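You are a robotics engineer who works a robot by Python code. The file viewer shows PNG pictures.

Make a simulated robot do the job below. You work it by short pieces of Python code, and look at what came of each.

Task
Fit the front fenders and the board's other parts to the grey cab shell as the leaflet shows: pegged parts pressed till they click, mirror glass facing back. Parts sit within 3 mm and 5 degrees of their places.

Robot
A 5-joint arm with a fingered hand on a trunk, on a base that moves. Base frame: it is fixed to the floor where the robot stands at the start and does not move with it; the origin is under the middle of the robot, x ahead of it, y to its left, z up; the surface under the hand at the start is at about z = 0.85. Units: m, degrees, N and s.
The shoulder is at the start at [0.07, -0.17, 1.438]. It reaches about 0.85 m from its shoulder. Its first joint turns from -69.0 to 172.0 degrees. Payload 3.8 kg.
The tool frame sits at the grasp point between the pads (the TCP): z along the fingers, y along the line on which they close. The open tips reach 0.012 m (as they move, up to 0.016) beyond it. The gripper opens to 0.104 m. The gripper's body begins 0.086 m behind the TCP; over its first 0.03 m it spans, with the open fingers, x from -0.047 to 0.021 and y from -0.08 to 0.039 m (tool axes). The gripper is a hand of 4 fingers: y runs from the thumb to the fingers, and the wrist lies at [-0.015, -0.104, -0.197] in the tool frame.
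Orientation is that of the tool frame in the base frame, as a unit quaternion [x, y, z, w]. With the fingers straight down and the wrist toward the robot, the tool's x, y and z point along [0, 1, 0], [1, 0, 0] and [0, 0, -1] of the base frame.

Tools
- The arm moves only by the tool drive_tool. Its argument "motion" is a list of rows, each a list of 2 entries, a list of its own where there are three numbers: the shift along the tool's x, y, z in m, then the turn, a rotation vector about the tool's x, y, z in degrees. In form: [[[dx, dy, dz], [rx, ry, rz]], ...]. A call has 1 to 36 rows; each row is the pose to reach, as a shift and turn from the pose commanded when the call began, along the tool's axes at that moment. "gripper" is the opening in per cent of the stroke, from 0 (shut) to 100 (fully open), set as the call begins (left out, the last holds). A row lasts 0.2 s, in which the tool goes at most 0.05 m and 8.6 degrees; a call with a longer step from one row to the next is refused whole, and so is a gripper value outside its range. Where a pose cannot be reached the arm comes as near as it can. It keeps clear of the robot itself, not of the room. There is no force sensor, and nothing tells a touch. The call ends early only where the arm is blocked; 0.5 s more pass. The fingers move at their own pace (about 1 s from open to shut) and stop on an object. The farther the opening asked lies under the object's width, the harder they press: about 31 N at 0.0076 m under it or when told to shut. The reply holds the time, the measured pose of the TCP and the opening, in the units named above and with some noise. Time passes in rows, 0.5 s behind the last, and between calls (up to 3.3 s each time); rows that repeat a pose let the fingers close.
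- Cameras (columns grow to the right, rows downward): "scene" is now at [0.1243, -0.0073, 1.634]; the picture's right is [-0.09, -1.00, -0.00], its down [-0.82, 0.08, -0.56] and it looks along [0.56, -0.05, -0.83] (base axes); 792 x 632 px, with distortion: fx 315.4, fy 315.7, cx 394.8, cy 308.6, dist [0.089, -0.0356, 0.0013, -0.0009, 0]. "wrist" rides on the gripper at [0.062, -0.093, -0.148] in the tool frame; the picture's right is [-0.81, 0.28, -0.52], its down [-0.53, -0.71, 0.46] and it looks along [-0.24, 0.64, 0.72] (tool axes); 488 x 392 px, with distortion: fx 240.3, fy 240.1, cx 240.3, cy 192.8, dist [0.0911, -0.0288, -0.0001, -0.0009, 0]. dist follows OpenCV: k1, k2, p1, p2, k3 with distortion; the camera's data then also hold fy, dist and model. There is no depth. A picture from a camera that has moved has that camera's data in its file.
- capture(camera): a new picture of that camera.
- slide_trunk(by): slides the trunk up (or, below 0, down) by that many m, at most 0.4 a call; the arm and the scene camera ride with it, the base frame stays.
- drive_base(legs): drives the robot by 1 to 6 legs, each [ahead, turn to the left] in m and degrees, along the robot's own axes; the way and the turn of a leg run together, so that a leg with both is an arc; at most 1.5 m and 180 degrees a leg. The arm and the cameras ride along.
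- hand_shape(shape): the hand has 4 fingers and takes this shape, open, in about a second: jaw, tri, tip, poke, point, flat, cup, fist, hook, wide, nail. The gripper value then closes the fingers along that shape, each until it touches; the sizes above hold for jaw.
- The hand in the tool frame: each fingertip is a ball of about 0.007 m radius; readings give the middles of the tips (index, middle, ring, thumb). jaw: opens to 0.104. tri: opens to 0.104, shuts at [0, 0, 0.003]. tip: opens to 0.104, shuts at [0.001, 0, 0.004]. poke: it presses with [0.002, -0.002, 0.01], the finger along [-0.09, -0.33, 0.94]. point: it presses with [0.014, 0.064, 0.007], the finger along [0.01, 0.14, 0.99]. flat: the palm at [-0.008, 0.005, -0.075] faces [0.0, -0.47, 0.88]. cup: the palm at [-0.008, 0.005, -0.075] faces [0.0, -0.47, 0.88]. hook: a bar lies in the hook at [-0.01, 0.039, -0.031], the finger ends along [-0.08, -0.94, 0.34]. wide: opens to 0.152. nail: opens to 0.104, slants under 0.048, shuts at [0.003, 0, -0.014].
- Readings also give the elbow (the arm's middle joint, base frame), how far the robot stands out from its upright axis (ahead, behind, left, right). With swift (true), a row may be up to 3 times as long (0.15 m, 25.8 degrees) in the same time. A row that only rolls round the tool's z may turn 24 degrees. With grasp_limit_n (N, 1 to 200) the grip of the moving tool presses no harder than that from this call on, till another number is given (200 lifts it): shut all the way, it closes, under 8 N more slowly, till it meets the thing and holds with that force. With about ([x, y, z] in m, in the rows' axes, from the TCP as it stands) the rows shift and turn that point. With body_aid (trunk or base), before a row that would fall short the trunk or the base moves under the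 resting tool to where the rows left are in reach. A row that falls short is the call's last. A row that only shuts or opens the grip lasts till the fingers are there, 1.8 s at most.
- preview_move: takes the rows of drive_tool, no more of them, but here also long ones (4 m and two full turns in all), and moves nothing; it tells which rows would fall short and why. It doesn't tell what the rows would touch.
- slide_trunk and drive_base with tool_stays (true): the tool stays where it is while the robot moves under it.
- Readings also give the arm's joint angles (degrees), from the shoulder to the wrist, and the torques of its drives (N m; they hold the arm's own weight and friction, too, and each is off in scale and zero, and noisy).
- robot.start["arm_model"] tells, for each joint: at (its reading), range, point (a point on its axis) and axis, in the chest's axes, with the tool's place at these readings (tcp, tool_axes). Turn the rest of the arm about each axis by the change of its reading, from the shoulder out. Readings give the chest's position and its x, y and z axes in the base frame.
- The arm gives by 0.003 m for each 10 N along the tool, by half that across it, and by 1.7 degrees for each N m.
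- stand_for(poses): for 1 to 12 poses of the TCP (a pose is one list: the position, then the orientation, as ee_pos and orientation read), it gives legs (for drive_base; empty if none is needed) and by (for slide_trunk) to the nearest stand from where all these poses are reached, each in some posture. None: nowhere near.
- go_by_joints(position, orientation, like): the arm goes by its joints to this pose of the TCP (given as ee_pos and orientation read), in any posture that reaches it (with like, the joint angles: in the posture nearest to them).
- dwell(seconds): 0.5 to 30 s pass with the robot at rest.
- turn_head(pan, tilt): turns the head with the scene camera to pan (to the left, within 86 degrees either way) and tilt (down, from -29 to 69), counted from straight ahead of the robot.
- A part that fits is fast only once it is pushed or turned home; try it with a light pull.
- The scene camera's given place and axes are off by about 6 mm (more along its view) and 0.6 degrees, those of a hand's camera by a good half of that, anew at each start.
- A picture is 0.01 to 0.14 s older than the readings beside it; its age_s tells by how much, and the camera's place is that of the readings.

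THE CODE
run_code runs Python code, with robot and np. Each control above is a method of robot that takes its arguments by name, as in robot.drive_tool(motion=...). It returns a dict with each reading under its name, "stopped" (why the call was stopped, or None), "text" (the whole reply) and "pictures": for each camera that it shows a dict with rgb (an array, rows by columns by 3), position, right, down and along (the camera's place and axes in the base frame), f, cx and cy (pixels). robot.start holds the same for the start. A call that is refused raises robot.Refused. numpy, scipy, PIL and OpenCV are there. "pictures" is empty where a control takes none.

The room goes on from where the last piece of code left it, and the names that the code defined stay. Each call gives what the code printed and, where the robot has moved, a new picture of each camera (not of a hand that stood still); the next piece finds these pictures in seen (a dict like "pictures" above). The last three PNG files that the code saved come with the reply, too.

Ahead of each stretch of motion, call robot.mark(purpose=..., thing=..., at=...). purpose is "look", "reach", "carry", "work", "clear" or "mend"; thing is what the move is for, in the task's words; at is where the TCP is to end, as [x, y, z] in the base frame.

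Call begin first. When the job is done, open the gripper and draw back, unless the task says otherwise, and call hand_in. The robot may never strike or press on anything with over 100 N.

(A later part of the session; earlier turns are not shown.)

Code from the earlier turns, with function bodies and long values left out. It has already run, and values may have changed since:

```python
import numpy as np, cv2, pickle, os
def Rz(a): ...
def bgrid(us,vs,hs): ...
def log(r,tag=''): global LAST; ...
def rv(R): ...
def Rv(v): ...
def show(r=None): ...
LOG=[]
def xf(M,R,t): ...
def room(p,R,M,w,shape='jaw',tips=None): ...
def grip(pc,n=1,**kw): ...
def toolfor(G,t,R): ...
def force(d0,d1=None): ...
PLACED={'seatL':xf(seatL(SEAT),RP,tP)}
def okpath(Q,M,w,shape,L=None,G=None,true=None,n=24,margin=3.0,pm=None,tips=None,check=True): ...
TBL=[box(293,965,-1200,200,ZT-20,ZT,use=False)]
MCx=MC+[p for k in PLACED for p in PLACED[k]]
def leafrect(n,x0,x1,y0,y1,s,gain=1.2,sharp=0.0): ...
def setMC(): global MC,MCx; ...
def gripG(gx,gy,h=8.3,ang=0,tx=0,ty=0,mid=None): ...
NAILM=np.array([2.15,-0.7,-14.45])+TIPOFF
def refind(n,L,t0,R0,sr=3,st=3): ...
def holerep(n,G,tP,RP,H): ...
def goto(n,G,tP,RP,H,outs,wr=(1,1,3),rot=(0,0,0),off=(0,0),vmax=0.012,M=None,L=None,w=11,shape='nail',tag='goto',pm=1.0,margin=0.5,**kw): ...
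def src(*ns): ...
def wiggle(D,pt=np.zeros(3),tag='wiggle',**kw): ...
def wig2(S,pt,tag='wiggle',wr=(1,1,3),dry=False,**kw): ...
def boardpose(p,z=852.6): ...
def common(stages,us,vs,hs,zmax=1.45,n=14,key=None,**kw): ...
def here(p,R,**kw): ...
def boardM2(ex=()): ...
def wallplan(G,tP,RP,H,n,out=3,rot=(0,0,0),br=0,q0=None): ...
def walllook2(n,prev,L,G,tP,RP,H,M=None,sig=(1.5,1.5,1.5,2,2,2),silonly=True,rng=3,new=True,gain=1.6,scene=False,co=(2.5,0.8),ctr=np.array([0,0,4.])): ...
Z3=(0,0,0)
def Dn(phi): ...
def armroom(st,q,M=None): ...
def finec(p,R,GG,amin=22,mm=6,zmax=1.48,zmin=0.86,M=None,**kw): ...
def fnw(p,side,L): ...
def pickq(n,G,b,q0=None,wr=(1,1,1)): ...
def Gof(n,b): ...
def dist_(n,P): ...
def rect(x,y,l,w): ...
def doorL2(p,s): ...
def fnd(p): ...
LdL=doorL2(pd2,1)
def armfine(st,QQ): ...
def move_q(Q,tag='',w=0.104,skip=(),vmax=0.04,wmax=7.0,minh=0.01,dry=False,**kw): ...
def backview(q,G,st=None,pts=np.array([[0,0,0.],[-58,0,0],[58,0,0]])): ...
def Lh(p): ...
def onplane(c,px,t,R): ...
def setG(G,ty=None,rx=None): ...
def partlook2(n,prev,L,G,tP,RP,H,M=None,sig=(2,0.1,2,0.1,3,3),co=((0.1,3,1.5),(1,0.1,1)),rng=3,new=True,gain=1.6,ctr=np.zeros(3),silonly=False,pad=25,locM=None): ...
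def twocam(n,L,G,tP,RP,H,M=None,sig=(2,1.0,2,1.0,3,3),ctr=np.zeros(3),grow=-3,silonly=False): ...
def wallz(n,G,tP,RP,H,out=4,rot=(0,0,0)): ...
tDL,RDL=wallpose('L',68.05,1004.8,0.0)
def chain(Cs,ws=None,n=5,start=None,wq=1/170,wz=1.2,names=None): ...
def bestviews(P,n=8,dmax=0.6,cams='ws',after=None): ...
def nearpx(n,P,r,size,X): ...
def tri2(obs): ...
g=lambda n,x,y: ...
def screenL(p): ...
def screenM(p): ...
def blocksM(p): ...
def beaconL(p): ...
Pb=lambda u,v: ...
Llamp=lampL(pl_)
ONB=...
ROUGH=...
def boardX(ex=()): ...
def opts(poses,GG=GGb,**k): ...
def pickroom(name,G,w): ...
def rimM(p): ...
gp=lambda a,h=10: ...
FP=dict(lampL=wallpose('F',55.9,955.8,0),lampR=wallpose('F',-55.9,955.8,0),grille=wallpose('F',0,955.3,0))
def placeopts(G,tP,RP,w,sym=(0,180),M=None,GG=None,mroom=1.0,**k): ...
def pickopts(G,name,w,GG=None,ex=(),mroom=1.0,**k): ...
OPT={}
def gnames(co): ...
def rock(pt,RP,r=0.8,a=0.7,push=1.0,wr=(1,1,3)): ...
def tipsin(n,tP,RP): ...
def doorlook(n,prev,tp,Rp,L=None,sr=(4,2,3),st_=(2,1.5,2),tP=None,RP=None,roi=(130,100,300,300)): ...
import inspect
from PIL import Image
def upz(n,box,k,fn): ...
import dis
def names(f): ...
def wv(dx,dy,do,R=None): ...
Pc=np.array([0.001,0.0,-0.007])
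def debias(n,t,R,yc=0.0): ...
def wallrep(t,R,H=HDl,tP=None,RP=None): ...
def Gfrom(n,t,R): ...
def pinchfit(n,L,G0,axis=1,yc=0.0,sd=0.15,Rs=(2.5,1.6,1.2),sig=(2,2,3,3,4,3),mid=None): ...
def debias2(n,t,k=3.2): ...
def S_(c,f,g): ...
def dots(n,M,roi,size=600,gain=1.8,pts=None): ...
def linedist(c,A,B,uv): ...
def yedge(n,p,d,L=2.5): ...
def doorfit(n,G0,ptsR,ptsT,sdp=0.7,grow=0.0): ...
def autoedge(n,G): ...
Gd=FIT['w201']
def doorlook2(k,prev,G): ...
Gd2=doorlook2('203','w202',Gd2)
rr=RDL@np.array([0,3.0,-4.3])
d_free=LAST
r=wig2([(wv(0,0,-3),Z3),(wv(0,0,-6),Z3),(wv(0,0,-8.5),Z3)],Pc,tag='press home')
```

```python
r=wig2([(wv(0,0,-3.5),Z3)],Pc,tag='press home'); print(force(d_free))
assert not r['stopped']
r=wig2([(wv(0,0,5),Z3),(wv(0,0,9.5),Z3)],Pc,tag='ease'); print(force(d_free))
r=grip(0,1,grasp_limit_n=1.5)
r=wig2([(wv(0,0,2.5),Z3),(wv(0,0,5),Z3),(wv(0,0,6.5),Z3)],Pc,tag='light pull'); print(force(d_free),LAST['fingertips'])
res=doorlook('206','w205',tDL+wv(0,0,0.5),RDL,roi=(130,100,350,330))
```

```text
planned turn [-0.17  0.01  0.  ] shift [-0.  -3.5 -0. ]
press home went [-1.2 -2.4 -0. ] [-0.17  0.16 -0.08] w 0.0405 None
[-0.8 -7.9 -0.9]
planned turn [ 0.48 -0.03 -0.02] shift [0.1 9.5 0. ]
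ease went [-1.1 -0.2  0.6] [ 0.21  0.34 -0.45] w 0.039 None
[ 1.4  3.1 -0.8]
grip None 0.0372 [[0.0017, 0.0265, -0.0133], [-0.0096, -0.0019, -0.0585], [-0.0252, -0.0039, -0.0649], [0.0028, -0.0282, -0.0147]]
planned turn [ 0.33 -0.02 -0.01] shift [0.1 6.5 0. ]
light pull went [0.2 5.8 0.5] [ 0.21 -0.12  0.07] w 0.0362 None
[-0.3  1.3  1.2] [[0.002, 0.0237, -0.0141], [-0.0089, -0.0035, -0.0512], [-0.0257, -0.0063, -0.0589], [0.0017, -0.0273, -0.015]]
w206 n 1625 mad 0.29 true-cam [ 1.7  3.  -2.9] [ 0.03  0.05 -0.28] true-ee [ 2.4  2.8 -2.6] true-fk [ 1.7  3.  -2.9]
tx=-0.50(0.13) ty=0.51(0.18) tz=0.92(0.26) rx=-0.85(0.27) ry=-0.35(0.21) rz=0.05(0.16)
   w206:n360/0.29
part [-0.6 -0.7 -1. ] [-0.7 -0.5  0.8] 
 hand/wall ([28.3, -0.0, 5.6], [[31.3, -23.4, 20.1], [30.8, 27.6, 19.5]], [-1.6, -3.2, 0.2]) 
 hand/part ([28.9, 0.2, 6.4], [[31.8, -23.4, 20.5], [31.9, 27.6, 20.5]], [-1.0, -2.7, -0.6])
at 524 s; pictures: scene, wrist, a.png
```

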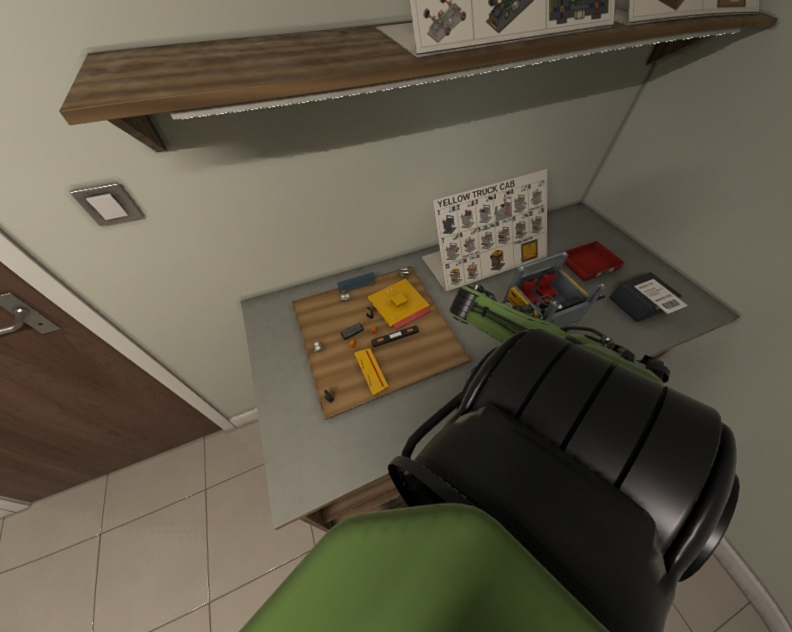

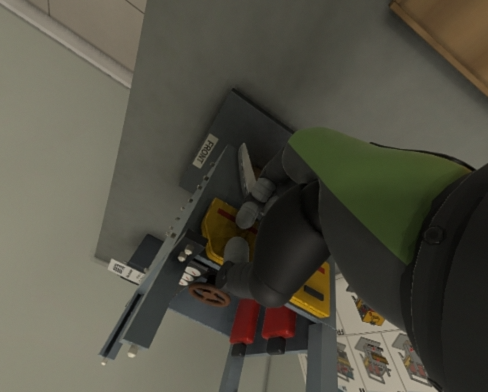

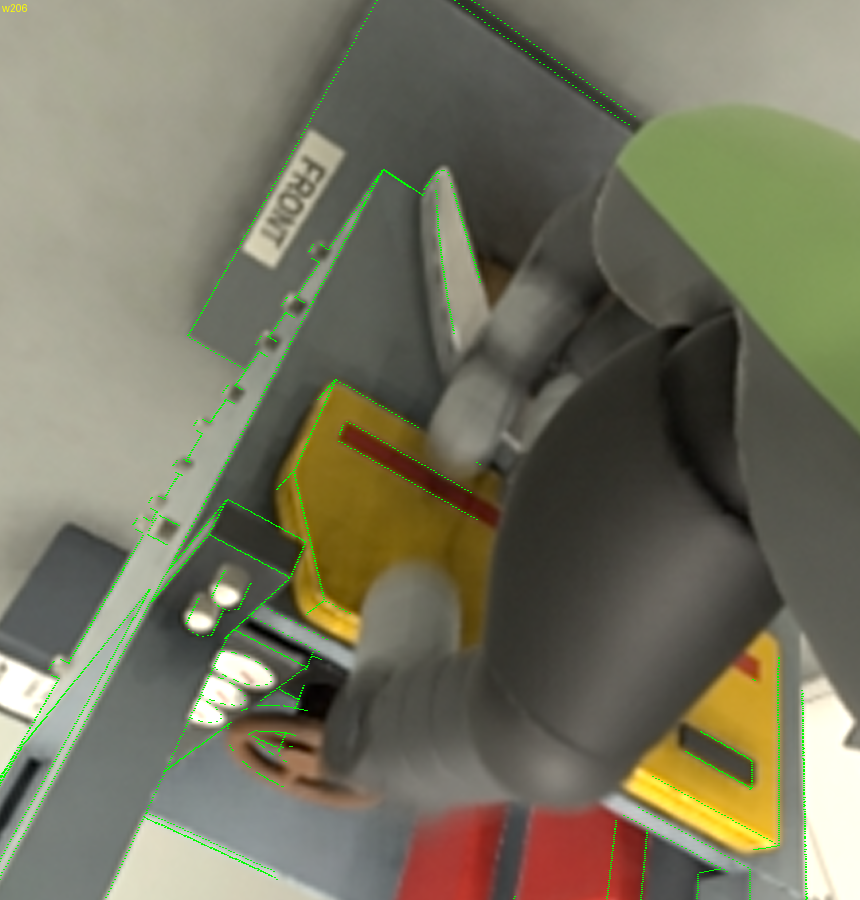

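```python
PLACED['doorL']=xf(LdL,RDL,tDL); ONB.pop('doorL',None); setMC()
a=leafrect('w5',0,450,0,315,3.4)
print(type(a))
if hasattr(a,'save'): a.save('/workdir/a.png')
else: Image.fromarray(np.asarray(a).astype(np.uint8)).save('/workdir/a.png')
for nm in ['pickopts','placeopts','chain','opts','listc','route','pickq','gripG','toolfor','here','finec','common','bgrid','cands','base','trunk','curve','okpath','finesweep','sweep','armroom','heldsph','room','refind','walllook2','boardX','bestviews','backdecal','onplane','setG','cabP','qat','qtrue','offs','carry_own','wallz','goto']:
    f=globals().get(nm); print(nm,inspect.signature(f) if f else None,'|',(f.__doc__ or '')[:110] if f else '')
```

```text
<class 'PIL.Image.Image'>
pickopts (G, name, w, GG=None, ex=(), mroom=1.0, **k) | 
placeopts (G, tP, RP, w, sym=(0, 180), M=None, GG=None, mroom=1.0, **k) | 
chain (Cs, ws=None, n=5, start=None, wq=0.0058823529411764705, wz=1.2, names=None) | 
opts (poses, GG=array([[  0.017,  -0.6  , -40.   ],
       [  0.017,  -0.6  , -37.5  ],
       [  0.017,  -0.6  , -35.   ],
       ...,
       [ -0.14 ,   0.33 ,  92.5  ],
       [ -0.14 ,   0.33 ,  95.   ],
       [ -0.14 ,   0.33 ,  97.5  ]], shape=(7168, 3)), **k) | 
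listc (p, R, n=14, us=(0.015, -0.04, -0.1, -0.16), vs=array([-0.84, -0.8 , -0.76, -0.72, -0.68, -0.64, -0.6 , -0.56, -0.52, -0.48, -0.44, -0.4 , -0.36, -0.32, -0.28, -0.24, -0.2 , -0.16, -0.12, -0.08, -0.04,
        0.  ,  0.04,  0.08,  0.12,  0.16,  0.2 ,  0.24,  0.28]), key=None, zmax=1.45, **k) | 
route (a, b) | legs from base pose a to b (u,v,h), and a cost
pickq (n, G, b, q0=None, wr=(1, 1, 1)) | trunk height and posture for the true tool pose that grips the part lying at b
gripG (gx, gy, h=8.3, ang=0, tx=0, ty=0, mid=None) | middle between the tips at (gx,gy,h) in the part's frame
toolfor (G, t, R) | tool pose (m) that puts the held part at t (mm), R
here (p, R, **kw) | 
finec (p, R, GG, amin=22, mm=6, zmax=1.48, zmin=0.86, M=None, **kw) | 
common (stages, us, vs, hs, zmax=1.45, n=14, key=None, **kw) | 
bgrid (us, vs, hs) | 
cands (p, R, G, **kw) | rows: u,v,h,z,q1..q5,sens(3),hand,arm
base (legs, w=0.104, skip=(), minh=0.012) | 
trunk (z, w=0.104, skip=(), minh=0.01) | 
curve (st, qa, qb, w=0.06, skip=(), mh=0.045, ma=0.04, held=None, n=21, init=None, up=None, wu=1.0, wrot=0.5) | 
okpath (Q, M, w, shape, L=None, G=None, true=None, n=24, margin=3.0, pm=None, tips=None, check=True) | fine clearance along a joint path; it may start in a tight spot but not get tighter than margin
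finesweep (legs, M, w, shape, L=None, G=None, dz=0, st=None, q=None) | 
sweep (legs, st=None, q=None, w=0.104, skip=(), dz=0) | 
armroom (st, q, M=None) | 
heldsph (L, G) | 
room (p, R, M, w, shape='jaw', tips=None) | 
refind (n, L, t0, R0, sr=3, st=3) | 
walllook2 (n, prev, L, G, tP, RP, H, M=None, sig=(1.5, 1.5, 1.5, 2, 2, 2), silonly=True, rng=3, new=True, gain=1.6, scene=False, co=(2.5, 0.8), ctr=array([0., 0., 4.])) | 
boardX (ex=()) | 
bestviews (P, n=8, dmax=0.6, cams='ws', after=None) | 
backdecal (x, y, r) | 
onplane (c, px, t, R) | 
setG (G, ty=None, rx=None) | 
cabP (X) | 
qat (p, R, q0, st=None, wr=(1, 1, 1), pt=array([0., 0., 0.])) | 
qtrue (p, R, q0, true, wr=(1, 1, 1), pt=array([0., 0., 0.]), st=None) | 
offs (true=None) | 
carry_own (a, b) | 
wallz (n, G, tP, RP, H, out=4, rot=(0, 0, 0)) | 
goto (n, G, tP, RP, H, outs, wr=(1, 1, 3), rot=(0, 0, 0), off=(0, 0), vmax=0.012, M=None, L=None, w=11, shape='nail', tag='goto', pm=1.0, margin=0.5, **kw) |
at 524 s; pictures: a.png
```

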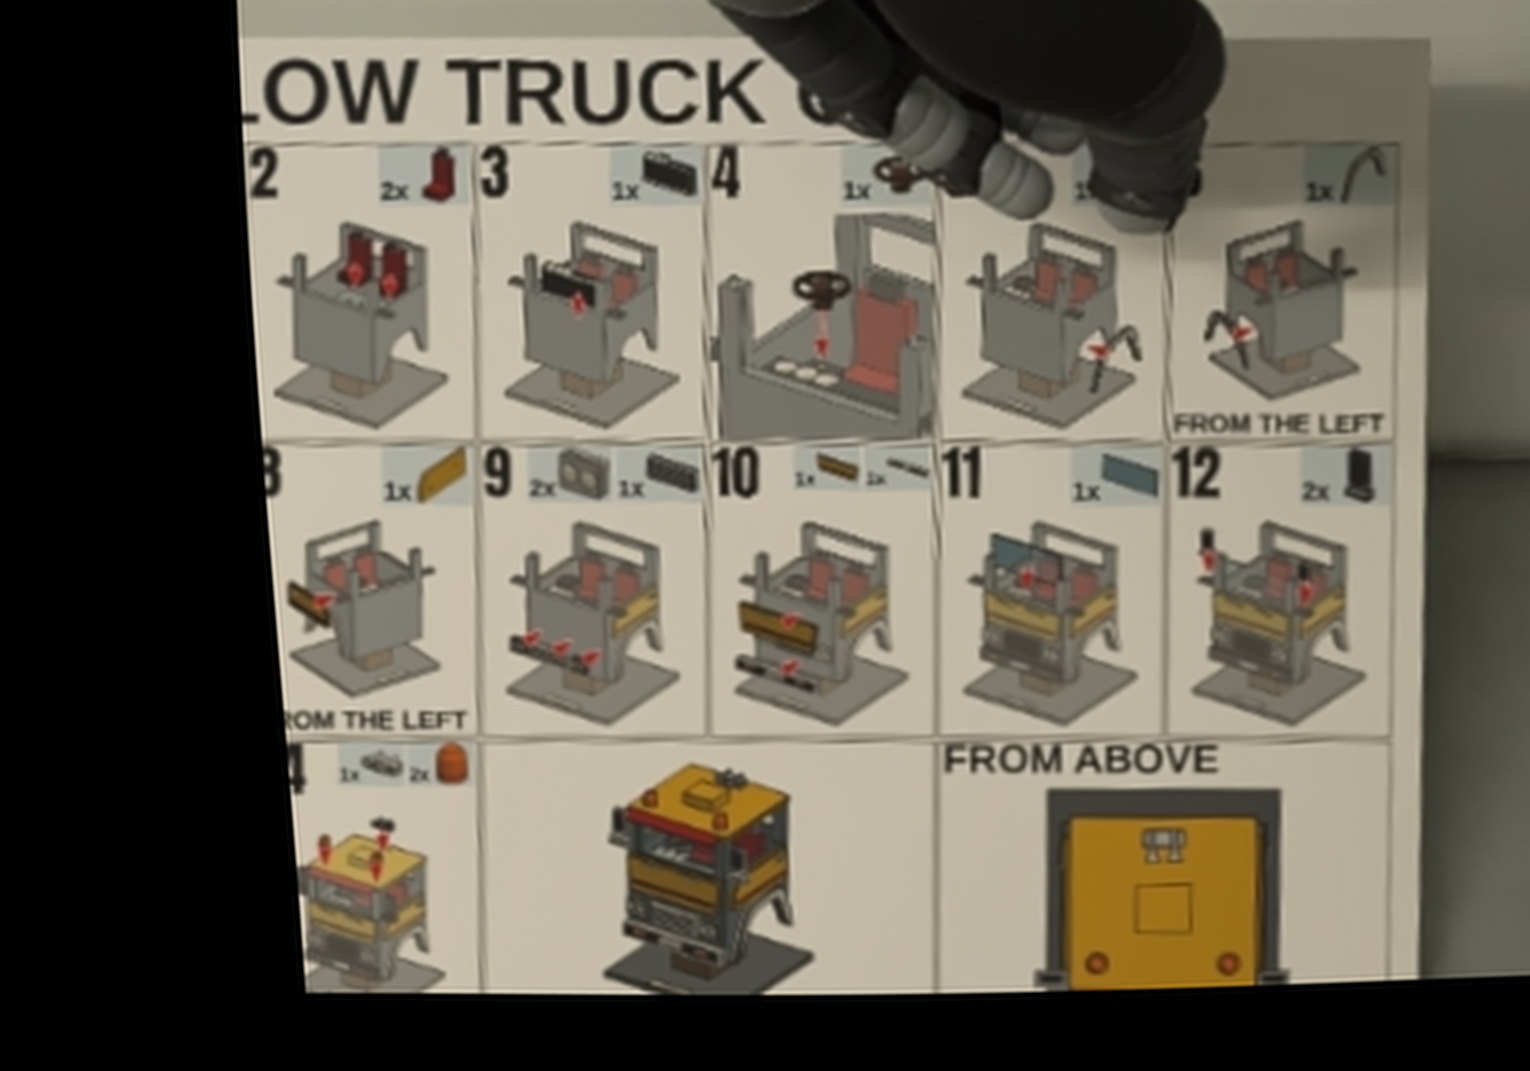

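```python
for nm in ['cands','finec','here','base','trunk','curve','okpath','finecurve','room','heldsph','armroom','finesweep','qat','qtrue','offs','toolfor','gripG']:
    src(nm)
```

```text
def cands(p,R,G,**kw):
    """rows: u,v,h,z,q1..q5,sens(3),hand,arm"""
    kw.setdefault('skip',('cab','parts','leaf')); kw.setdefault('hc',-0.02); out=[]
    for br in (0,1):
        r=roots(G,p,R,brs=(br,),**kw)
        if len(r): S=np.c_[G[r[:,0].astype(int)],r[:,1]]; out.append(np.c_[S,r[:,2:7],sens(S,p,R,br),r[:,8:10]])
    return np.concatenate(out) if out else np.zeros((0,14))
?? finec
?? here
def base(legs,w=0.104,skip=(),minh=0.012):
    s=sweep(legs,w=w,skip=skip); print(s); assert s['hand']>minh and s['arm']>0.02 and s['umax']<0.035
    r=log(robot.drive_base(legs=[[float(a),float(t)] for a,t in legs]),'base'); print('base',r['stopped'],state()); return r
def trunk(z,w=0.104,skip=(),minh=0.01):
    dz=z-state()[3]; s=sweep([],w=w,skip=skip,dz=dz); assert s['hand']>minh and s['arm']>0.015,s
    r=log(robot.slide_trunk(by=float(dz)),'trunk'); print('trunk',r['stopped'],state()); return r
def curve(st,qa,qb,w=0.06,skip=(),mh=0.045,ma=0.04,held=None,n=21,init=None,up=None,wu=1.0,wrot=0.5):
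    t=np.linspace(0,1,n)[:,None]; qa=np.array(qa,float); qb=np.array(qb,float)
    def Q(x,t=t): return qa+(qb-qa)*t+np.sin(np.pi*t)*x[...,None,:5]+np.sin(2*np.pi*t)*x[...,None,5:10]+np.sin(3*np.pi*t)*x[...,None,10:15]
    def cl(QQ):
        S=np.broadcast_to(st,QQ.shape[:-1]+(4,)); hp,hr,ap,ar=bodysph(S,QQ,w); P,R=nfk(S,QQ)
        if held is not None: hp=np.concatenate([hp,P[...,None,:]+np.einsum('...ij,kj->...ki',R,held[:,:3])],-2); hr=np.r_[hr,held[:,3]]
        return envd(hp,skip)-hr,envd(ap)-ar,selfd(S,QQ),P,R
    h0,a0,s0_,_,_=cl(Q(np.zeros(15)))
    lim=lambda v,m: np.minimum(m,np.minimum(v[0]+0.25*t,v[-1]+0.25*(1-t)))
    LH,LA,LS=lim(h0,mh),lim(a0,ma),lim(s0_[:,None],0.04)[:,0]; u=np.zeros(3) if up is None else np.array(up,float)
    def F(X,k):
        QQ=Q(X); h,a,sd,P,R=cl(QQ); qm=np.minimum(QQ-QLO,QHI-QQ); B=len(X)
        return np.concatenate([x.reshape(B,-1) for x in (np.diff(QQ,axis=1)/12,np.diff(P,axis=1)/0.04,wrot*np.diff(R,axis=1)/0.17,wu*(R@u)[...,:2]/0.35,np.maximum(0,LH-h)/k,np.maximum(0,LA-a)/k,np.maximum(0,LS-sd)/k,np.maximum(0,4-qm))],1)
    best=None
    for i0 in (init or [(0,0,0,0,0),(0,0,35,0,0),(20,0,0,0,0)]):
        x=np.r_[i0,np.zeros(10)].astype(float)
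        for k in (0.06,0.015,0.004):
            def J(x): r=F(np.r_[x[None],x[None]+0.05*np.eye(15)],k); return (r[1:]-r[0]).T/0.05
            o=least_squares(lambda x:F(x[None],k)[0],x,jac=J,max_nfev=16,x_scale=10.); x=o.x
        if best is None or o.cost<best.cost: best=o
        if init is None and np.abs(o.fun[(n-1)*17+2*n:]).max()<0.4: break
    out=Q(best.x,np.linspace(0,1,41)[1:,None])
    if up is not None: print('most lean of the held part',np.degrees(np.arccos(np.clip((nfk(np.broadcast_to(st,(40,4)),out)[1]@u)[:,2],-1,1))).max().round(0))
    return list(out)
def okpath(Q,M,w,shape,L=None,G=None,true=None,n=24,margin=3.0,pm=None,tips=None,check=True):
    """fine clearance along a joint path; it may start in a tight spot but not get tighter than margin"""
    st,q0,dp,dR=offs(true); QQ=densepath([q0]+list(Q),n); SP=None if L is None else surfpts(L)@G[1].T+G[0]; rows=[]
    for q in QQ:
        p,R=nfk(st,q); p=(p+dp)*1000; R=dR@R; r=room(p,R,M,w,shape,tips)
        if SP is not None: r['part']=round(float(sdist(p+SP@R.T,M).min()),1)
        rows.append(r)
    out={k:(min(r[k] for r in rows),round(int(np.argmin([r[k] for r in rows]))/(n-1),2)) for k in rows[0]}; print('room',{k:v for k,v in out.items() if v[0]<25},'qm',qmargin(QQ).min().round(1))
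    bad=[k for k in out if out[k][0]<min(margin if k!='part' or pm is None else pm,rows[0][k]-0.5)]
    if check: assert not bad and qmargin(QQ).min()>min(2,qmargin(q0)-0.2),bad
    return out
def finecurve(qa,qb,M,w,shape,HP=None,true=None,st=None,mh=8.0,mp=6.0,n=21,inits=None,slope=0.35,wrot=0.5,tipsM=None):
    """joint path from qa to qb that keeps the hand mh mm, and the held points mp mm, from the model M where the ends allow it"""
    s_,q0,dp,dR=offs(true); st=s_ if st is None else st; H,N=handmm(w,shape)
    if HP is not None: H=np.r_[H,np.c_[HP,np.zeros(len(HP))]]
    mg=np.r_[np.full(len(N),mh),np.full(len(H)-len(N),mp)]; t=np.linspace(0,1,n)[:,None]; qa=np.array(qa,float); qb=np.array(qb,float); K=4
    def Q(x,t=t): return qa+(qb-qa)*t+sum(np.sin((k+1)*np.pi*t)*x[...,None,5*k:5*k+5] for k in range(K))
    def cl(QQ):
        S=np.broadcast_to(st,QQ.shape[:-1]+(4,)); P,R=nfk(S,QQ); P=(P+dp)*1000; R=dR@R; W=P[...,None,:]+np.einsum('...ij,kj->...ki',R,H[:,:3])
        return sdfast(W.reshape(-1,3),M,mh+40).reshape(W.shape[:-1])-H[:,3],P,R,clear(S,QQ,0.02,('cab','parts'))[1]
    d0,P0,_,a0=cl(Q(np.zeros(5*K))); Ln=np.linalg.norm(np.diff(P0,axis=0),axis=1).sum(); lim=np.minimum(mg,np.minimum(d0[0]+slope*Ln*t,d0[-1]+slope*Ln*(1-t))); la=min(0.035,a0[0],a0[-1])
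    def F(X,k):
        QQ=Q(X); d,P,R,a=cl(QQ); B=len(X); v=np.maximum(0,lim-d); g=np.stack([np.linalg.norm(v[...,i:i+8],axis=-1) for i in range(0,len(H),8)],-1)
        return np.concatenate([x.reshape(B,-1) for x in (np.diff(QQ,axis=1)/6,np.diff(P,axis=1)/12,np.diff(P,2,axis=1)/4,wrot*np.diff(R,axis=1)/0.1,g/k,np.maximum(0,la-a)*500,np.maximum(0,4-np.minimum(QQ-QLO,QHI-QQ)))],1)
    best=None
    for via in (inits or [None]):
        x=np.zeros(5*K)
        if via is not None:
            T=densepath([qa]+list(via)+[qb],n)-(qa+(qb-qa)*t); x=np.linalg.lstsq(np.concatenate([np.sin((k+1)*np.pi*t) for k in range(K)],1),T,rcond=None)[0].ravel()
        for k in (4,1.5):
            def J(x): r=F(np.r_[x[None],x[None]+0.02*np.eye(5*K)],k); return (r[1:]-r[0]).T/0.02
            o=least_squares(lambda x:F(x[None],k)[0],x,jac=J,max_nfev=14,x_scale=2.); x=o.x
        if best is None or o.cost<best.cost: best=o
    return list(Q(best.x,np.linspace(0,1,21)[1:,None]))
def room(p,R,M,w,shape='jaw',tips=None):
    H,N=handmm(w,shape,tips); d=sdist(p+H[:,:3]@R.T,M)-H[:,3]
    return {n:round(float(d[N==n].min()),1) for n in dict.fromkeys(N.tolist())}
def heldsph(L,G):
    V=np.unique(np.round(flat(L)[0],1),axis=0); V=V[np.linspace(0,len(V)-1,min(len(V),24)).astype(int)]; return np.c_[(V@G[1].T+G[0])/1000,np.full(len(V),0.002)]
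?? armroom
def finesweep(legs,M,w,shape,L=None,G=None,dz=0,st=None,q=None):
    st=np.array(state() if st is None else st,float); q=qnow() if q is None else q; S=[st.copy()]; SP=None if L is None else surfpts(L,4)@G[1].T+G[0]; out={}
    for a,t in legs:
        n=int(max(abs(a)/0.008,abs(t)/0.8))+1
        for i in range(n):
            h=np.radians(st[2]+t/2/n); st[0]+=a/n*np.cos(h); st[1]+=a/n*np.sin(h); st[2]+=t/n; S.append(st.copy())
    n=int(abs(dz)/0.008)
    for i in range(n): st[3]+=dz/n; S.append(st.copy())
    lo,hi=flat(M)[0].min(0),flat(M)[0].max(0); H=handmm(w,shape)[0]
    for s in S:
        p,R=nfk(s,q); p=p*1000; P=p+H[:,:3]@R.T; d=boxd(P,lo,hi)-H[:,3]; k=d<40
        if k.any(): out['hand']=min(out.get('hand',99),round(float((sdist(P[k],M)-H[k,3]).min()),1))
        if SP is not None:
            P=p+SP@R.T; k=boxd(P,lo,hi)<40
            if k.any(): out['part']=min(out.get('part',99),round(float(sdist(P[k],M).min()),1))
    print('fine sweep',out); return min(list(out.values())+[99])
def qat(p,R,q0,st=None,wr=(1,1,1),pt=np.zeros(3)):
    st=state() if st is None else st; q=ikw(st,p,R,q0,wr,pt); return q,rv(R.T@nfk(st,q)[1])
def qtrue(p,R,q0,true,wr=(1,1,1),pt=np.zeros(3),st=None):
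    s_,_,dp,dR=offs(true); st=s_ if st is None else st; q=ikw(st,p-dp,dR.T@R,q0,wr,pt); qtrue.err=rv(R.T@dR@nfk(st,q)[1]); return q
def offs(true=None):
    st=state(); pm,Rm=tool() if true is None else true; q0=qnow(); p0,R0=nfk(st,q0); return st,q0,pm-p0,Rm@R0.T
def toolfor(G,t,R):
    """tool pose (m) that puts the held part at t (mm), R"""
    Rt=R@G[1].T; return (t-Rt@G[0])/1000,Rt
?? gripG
at 524 s; pictures: none, as the robot has not moved
```

```python
for nm in ['route','nfk','rows_q','checkpath','locate','carry_own','cal','boardX','pegview']:
    src(nm)
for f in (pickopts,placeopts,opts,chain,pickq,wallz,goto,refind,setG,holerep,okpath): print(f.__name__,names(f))
print({k:(np.round(v[0],1),) if isinstance(v,tuple) else type(v) for k,v in FP.items()}); print(OPT.keys())
```

```text
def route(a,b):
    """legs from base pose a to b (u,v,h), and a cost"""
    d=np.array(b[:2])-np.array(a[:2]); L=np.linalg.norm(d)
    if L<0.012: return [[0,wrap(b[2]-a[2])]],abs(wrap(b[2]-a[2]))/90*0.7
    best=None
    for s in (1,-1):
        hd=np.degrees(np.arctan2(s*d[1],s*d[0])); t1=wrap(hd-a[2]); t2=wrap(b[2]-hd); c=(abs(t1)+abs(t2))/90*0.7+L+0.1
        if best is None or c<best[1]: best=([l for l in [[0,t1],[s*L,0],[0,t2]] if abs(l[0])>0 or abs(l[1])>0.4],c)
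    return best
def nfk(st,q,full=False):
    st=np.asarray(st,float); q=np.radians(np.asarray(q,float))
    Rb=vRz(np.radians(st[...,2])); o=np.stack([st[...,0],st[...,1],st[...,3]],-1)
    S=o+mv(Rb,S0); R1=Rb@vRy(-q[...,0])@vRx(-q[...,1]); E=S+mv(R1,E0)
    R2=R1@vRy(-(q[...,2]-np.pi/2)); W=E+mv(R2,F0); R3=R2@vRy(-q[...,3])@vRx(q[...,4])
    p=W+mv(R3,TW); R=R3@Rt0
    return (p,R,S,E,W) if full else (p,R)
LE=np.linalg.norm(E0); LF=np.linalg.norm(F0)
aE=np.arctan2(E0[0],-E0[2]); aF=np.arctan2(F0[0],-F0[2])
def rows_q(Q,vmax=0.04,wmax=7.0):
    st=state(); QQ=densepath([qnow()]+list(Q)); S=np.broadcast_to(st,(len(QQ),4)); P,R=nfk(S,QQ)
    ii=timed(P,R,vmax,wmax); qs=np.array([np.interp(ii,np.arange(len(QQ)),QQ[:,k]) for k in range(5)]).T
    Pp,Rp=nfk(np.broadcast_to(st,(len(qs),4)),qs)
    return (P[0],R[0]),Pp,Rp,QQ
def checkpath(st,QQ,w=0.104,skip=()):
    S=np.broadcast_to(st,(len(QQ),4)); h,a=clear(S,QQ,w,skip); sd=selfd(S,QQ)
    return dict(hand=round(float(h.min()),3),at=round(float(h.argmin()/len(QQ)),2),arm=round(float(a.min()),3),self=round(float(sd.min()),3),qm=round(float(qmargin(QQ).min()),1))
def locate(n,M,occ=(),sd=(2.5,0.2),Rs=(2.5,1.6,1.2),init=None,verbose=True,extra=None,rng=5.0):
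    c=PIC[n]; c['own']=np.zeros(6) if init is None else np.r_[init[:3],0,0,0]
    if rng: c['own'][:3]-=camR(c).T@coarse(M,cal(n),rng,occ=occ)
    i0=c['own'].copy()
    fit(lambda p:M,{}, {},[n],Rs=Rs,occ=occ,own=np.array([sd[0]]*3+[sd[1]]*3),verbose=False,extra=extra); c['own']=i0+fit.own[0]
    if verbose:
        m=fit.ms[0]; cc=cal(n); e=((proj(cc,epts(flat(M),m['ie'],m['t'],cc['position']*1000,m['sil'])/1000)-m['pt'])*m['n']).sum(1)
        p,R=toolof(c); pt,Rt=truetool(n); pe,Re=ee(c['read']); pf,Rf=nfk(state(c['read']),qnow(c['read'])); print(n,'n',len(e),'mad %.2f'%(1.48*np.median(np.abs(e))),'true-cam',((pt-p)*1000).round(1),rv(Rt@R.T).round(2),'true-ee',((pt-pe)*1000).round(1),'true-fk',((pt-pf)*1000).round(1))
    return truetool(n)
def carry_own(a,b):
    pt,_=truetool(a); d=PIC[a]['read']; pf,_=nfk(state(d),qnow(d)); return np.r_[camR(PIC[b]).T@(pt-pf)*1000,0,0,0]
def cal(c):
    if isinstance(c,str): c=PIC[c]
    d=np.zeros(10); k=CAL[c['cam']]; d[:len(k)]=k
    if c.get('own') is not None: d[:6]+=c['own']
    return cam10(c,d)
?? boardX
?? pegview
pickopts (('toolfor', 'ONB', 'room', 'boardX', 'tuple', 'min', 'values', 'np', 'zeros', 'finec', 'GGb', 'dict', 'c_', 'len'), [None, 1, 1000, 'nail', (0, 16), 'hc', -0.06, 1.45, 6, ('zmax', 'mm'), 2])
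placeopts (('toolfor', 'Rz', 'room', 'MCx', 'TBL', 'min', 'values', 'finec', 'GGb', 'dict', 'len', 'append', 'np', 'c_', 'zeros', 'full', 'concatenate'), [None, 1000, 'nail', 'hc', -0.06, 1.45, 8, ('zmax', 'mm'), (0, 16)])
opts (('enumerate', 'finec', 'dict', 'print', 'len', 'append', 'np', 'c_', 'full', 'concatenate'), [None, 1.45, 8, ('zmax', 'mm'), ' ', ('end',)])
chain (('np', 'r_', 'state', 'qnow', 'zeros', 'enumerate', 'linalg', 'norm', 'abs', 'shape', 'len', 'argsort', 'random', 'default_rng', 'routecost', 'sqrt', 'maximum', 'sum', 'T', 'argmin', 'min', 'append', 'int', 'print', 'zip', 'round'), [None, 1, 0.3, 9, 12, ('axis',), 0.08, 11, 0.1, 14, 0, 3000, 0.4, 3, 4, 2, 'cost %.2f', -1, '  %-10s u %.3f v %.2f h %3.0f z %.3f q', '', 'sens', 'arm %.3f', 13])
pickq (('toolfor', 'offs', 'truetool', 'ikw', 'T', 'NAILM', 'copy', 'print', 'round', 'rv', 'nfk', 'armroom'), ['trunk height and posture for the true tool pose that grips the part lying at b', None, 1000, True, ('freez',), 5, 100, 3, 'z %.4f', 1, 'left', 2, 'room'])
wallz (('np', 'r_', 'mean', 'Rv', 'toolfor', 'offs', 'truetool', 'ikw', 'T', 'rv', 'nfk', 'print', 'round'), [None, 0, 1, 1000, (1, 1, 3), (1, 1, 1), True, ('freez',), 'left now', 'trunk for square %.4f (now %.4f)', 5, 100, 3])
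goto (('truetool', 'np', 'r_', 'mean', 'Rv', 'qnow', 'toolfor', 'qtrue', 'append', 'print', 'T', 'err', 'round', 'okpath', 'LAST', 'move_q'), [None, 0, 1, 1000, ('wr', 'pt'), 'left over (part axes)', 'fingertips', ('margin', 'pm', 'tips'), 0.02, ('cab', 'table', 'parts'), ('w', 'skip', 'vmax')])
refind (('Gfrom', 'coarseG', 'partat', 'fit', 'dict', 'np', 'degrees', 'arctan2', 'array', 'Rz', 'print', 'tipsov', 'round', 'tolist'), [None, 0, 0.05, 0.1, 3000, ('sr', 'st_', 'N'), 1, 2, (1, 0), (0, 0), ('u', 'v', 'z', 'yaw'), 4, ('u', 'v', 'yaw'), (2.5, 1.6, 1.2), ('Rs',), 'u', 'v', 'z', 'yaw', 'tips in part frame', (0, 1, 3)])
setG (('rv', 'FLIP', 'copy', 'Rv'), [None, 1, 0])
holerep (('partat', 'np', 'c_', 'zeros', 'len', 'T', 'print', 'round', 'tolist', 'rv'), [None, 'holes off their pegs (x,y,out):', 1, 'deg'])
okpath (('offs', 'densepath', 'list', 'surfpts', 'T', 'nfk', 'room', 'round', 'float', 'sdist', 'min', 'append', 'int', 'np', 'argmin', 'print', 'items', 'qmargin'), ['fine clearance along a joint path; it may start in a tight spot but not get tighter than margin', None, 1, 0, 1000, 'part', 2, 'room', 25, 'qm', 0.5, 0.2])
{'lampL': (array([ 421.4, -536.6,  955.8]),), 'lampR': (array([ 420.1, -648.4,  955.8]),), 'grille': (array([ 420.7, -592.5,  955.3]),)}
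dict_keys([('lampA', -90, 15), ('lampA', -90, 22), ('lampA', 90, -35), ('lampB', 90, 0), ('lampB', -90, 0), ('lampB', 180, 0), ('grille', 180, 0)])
at 524 s; pictures: none, as the robot has not moved
```

```python
import types
mine={'up','dn','e','a','b','c','S','S_','names','dots','Pn','Pi','Pc','Pt_','wv','MIDP','pR','pT','EST','FIT','rows','bins','res','cor','rz','rr','xb','yb','dz','pb','b0','c0','M1','Lf','Mf','Pd','Gfrom','debias','wallrep','linedist','yedge','upz','k','f','r','im','ims','w','s','uv','t','R','n','p','P','G','m','ft','d','t1','R1','t2','R2','Gd','Gd2','dis','inspect','os','nm','pc','di','sd','sdp','pg'}
def gl(code):
    o=set(i.argval for i in dis.get_instructions(code) if i.opname=='LOAD_GLOBAL')
    for c_ in code.co_consts:
        if isinstance(c_,types.CodeType): o|=gl(c_)
    return o
for k_,f_ in list(globals().items()):
    if isinstance(f_,types.FunctionType) and f_.__globals__ is globals():
        x=gl(f_.__code__)&mine
        if x and k_ not in mine: print(k_,x)
src('Gfrom')
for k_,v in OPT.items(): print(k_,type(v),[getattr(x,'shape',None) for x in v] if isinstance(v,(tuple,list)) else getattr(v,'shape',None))
for k_,v in ONB.items(): print(k_,v[1][0].round(1),rv(v[1][1]).round(1),len(v[0]))
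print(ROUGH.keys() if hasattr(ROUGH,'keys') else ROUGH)
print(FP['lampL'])
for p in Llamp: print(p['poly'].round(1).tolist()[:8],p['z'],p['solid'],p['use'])
show()
```

```text
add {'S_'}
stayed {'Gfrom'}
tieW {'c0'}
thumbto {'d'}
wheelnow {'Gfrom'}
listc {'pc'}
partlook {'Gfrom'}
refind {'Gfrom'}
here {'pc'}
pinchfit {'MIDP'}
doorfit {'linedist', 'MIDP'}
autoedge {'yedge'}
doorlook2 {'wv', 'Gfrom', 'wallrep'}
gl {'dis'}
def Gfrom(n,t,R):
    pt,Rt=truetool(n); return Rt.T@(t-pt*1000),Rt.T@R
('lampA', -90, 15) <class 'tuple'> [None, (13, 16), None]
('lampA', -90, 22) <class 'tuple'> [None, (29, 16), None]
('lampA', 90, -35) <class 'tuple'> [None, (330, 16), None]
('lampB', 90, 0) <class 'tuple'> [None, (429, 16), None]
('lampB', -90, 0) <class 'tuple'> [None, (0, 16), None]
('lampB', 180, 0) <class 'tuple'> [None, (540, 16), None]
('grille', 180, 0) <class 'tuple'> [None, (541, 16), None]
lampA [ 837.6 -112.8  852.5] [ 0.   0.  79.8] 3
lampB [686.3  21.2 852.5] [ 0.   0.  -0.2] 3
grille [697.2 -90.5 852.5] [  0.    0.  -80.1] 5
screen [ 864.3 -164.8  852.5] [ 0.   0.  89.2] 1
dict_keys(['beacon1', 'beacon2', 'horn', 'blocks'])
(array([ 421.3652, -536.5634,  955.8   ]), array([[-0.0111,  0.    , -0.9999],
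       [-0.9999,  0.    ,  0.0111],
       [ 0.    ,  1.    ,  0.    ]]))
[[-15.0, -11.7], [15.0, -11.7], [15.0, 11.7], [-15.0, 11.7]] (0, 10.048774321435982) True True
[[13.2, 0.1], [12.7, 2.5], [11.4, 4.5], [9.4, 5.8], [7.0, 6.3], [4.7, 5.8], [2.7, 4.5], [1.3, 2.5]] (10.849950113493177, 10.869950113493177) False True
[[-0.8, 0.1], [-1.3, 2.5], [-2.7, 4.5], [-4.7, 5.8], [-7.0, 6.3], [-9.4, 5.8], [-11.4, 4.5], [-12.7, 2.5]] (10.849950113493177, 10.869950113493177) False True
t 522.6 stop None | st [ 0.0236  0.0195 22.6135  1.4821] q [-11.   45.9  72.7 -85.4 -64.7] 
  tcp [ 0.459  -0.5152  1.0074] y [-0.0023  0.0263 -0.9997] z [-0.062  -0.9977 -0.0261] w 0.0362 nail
at 524 s; pictures: none, as the robot has not moved
```

```python
src('pc'); src('listc'); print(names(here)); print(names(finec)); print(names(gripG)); src('roots'); src('sens'); src('handmm'); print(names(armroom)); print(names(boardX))
print([ (d.get('tag'),round(d['t'])) for d in LOG[-75:]])
```

```text
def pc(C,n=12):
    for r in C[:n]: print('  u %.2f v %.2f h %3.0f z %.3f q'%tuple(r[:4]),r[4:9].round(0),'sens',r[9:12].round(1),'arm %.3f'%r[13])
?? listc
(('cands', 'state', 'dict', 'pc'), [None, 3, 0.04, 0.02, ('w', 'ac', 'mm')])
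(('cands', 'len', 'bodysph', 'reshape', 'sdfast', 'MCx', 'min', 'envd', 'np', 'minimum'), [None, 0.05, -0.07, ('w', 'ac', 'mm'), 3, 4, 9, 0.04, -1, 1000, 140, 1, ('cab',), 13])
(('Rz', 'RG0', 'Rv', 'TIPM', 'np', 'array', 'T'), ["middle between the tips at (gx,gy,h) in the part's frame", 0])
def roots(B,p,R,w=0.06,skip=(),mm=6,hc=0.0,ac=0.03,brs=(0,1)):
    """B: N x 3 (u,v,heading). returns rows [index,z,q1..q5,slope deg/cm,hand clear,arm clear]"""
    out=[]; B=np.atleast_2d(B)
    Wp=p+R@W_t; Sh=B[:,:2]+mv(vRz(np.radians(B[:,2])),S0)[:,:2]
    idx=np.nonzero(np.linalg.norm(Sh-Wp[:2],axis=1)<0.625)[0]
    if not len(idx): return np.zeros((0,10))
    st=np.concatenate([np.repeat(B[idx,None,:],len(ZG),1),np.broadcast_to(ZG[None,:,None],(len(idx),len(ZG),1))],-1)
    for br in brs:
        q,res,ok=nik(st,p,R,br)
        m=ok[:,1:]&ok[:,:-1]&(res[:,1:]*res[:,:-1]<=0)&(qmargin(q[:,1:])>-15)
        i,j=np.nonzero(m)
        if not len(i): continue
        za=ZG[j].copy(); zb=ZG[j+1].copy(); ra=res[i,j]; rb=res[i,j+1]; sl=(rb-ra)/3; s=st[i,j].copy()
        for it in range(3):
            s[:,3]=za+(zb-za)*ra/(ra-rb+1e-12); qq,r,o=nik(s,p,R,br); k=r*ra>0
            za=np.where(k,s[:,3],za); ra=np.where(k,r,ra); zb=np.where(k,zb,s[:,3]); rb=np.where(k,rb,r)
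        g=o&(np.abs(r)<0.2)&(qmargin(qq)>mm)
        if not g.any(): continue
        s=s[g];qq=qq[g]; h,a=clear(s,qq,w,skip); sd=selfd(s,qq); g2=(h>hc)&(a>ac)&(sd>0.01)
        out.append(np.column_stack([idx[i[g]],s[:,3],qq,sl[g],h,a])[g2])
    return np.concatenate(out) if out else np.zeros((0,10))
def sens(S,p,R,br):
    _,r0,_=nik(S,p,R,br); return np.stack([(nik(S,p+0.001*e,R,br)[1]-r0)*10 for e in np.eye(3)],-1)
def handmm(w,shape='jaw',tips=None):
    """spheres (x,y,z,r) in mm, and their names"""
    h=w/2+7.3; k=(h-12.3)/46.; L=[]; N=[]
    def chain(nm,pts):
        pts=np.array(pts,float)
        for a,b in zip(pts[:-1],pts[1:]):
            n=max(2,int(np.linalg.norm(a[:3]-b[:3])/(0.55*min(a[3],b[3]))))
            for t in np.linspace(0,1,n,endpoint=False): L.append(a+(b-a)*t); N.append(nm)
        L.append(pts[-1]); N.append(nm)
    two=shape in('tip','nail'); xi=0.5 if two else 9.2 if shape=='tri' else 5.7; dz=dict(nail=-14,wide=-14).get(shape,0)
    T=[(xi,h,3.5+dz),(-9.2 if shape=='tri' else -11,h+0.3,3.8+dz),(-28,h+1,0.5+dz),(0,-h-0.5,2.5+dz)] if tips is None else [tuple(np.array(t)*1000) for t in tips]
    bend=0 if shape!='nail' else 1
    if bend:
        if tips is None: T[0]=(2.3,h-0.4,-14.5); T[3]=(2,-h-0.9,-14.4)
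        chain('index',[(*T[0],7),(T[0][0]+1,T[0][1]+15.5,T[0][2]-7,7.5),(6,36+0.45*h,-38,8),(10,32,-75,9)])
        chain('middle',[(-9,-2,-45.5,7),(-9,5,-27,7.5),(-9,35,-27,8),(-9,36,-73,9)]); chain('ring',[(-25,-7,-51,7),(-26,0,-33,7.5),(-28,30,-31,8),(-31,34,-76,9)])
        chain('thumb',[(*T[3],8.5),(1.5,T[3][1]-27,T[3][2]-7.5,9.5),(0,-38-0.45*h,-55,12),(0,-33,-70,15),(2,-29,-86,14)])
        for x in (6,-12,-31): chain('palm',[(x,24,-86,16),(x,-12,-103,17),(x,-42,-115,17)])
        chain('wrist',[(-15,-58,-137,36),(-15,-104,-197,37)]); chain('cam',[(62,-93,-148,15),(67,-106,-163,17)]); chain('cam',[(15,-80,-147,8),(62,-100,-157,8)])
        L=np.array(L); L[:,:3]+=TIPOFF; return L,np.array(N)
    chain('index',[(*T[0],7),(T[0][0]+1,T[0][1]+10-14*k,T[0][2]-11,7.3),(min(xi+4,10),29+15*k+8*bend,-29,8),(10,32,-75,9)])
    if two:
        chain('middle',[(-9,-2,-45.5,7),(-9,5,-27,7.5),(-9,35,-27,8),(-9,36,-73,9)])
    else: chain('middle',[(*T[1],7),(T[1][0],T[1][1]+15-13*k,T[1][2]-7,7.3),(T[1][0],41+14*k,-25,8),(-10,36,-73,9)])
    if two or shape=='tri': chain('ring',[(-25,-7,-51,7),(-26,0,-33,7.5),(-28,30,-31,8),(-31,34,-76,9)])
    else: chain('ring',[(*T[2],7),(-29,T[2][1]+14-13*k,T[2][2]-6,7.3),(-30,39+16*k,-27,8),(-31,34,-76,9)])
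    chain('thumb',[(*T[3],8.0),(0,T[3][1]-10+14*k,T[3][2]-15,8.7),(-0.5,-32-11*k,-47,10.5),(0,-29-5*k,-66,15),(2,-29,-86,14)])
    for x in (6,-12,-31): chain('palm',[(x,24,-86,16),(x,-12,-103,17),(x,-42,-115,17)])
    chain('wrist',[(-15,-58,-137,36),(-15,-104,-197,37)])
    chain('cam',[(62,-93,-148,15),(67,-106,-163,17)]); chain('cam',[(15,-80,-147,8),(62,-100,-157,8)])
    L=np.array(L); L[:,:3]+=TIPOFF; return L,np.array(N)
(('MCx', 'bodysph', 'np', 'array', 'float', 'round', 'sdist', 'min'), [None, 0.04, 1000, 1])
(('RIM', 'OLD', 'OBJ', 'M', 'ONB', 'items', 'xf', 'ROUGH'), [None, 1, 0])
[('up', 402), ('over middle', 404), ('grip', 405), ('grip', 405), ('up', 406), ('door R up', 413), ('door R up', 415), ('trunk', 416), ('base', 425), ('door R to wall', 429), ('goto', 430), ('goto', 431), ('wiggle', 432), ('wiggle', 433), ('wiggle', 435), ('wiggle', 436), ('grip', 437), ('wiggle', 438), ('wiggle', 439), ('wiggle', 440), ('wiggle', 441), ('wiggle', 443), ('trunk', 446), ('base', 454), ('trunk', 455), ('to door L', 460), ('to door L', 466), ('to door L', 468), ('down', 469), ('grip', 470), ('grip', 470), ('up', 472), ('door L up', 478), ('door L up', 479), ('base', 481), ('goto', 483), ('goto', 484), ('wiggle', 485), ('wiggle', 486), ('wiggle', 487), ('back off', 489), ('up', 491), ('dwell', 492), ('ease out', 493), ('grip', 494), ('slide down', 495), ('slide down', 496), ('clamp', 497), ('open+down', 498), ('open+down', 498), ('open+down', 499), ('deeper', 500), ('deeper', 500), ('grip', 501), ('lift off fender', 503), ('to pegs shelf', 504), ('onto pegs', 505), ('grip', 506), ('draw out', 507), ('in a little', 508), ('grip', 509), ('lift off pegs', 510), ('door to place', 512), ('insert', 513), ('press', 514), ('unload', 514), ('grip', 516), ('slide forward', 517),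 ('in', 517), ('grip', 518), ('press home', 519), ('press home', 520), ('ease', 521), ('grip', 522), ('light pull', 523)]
at 524 s; pictures: none, as the robot has not moved
```

```python
def pc(C,n=12):
    for r in C[:n]: print('  u %.2f v %.2f h %3.0f z %.3f q'%tuple(r[:4]),r[4:9].round(0),'sens',r[9:12].round(1),'arm %.3f'%r[13])
import time
t0_=time.time()
Gl=gripG(0,0,h=12.5,ang=90,mid=NAILM); print(Gl)
p_,R_=toolfor(Gl,*ONB['lampB'][1]); print(p_,R_)
GH=bgrid([0.0236],[0.0195],np.arange(-60,100,1.5))
C=finec(p_,R_,GH,hc=-0.06); print(len(C)); pc(C[::max(1,len(C)//12)])
for s_ in (0,180):
  for nm in ('lampL','lampR'):
    p_,R_=toolfor(Gl,FP[nm][0],FP[nm][1]@Rz(s_)); print(nm,s_,p_.round(3),'y',R_[:,1].round(2),room(p_*1000,R_,MCx+TBL,30,'nail'))
    C=finec(p_,R_,GH,hc=-0.06); print(len(C)); pc(C[::max(1,len(C)//8)])
print(time.time()-t0_)
```

```text
(array([ 3.85, -0.6 , -1.45]), array([[ 0.,  1.,  0.],
       [ 1., -0.,  0.],
       [ 0.,  0., -1.]]))
[0.6869 0.0173 0.851 ] [[ 0.0032  1.      0.    ]
 [ 1.     -0.0032  0.    ]
 [ 0.      0.     -1.    ]]
12
  u 0.02 v 0.02 h  28 z 1.286 q [ 19.  17.  88. -75.  28.] sens [ 0.3 -1.4  0.4] arm 0.035
  u 0.02 v 0.02 h  30 z 1.319 q [ 17.  18.  84. -69.  30.] sens [ 0.3 -1.3  0.4] arm 0.053
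  u 0.02 v 0.02 h  32 z 1.346 q [ 15.  19.  80. -64.  32.] sens [ 0.3 -1.2  0.4] arm 0.065
  u 0.02 v 0.02 h  33 z 1.369 q [ 14.  20.  77. -60.  34.] sens [ 0.3 -1.2  0.4] arm 0.070
  u 0.02 v 0.02 h  34 z 1.389 q [ 13.  21.  73. -56.  35.] sens [ 0.3 -1.1  0.5] arm 0.070
  u 0.02 v 0.02 h  36 z 1.407 q [ 12.  22.  70. -52.  37.] sens [ 0.4 -1.   0.5] arm 0.070
  u 0.02 v 0.02 h  38 z 1.423 q [ 12.  23.  67. -49.  39.] sens [ 0.4 -1.   0.5] arm 0.070
  u 0.02 v 0.02 h  39 z 1.437 q [ 11.  24.  64. -46.  41.] sens [ 0.4 -0.9  0.5] arm 0.070
  u 0.02 v 0.02 h  40 z 1.449 q [ 11.  24.  61. -44.  42.] sens [ 0.4 -0.9  0.5] arm 0.070
  u 0.02 v 0.02 h  42 z 1.461 q [ 10.  25.  58. -41.  44.] sens [ 0.4 -0.8  0.5] arm 0.070
  u 0.02 v 0.02 h  44 z 1.471 q [ 10.  26.  56. -39.  45.] sens [ 0.4 -0.8  0.5] arm 0.070
  u 0.02 v 0.02 h  90 z 1.436 q [-56.  54.  65. -24. 132.] sens [ 0.8  0.7 -0.2] arm 0.070
lampL 0 [ 0.423 -0.537  0.952] y [-0.01 -1.   -0.  ] {'index': 3.6, 'middle': 14.1, 'ring': 18.4, 'thumb': 4.4, 'palm': 57.6, 'wrist': 54.9, 'cam': 113.7}
15
  u 0.02 v 0.02 h -36 z 1.249 q [  8.  12.  91.  -9. 102.] sens [ 0.1 -0.4  0.1] arm 0.065
  u 0.02 v 0.02 h -36 z 1.349 q [10.  9. 67. 12. 99.] sens [ 0.1 -0.3 -0.1] arm 0.065
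  u 0.02 v 0.02 h -34 z 1.153 q [ 10.  18. 107. -27. 107.] sens [ 0.1 -0.5  0.3] arm 0.065
  u 0.02 v 0.02 h -33 z 1.112 q [ 12.  22. 112. -35. 112.] sens [ 0.1 -0.5  0.4] arm 0.065
  u 0.02 v 0.02 h -32 z 1.086 q [ 13.  26. 116. -39. 116.] sens [ 0.2 -0.6  0.5] arm 0.065
  u 0.02 v 0.02 h -30 z 1.065 q [ 13.  31. 118. -43. 120.] sens [ 0.2 -0.6  0.7] arm 0.065
  u 0.02 v 0.02 h -28 z 1.048 q [ 13.  35. 120. -46. 124.] sens [ 0.3 -0.6  0.8] arm 0.065
  u 0.02 v 0.02 h -27 z 1.034 q [ 13.  40. 122. -48. 129.] sens [ 0.4 -0.6  0.9] arm 0.065
  u 0.02 v 0.02 h -26 z 1.020 q [ 12.  46. 123. -50. 134.] sens [ 0.5 -0.5  1.1] arm 0.065
  u 0.02 v 0.02 h -24 z 1.007 q [ 11.  52. 125. -52. 140.] sens [ 0.8 -0.4  1.2] arm 0.065
  u 0.02 v 0.02 h -22 z 0.993 q [  9.  59. 126. -54. 147.] sens [ 1.1 -0.2  1.4] arm 0.065
  u 0.02 v 0.02 h -21 z 0.976 q [  7.  68. 127. -55. 157.] sens [1.9 0.1 1.5] arm 0.065
lampR 0 [ 0.422 -0.649  0.952] y [-0.01 -1.   -0.  ] {'index': 6.2, 'middle': 14.8, 'ring': 19.7, 'thumb': 1.2, 'palm': 57.6, 'wrist': 54.9, 'cam': 113.8}
8
  u 0.02 v 0.02 h -28 z 1.185 q [ 13.  35.  84. -10. 124.] sens [ 0.5 -0.8  0.3] arm 0.066
  u 0.02 v 0.02 h -28 z 1.350 q [ 22.  24.  42.  25. 112.] sens [ 0.4 -1.  -0.4] arm 0.066
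  u 0.02 v 0.02 h -27 z 1.137 q [ 12.  41.  91. -17. 130.] sens [ 0.7 -0.8  0.4] arm 0.066
  u 0.02 v 0.02 h -26 z 1.101 q [ 11.  47.  96. -22. 136.] sens [ 0.9 -0.8  0.6] arm 0.066
  u 0.02 v 0.02 h -24 z 1.069 q [ 10.  54.  99. -26. 143.] sens [ 1.2 -0.8  0.7] arm 0.066
  u 0.02 v 0.02 h -22 z 1.038 q [  8.  61. 102. -29. 150.] sens [ 1.7 -0.8  0.9] arm 0.066
  u 0.02 v 0.02 h -21 z 1.001 q [  6.  71. 104. -32. 160.] sens [ 2.9 -0.9  1. ] arm 0.066
  u 0.02 v 0.02 h -21 z 0.873 q [  -6.  109.  104.  -32. -160.] sens [-2.9  0.9  1. ] arm 0.066
lampL 180 [ 0.423 -0.536  0.96 ] y [0.01 1.   0.  ] {'index': 6.0, 'middle': 14.6, 'ring': 21.9, 'thumb': 1.2, 'palm': 64.6, 'wrist': 89.2, 'cam': 36.5}
17
  u 0.02 v 0.02 h -15 z 1.064 q [ -8.  84.  80.  62. -10.] sens [14.9 -9.8 -4.3] arm 0.070
  u 0.02 v 0.02 h -10 z 1.164 q [-16.  76.  72.  67. -21.] sens [ 6.2 -4.3 -3.9] arm 0.070
  u 0.02 v 0.02 h  -8 z 1.205 q [-18.  72.  66.  71. -26.] sens [ 4.6 -3.6 -3.7] arm 0.070
  u 0.02 v 0.02 h  -4 z 1.238 q [-20.  68.  60.  74. -29.] sens [ 3.7 -3.3 -3.6] arm 0.070
  u 0.02 v 0.02 h  -2 z 1.265 q [-21.  66.  54.  79. -32.] sens [ 3.1 -3.2 -3.6] arm 0.070
  u 0.02 v 0.02 h   2 z 1.287 q [-21.  63.  47.  83. -34.] sens [ 2.7 -3.4 -3.7] arm 0.070
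  u 0.02 v 0.02 h   4 z 1.305 q [-20.  61.  40.  87. -35.] sens [ 2.5 -3.9 -4. ] arm 0.070
  u 0.02 v 0.02 h   8 z 1.317 q [-20.  59.  32.  92. -36.] sens [ 2.5 -5.1 -4.8] arm 0.070
  u 0.02 v 0.02 h  10 z 1.324 q [-18.  57.  24.  97. -37.] sens [ 2.9 -8.  -6.8] arm 0.070
lampR 180 [ 0.422 -0.648  0.96 ] y [0.01 1.   0.  ] {'index': 3.7, 'middle': 14.6, 'ring': 21.1, 'thumb': 4.5, 'palm': 63.7, 'wrist': 89.2, 'cam': 36.9}
0
0.22920536994934082
at 524 s; pictures: none, as the robot has not moved
```

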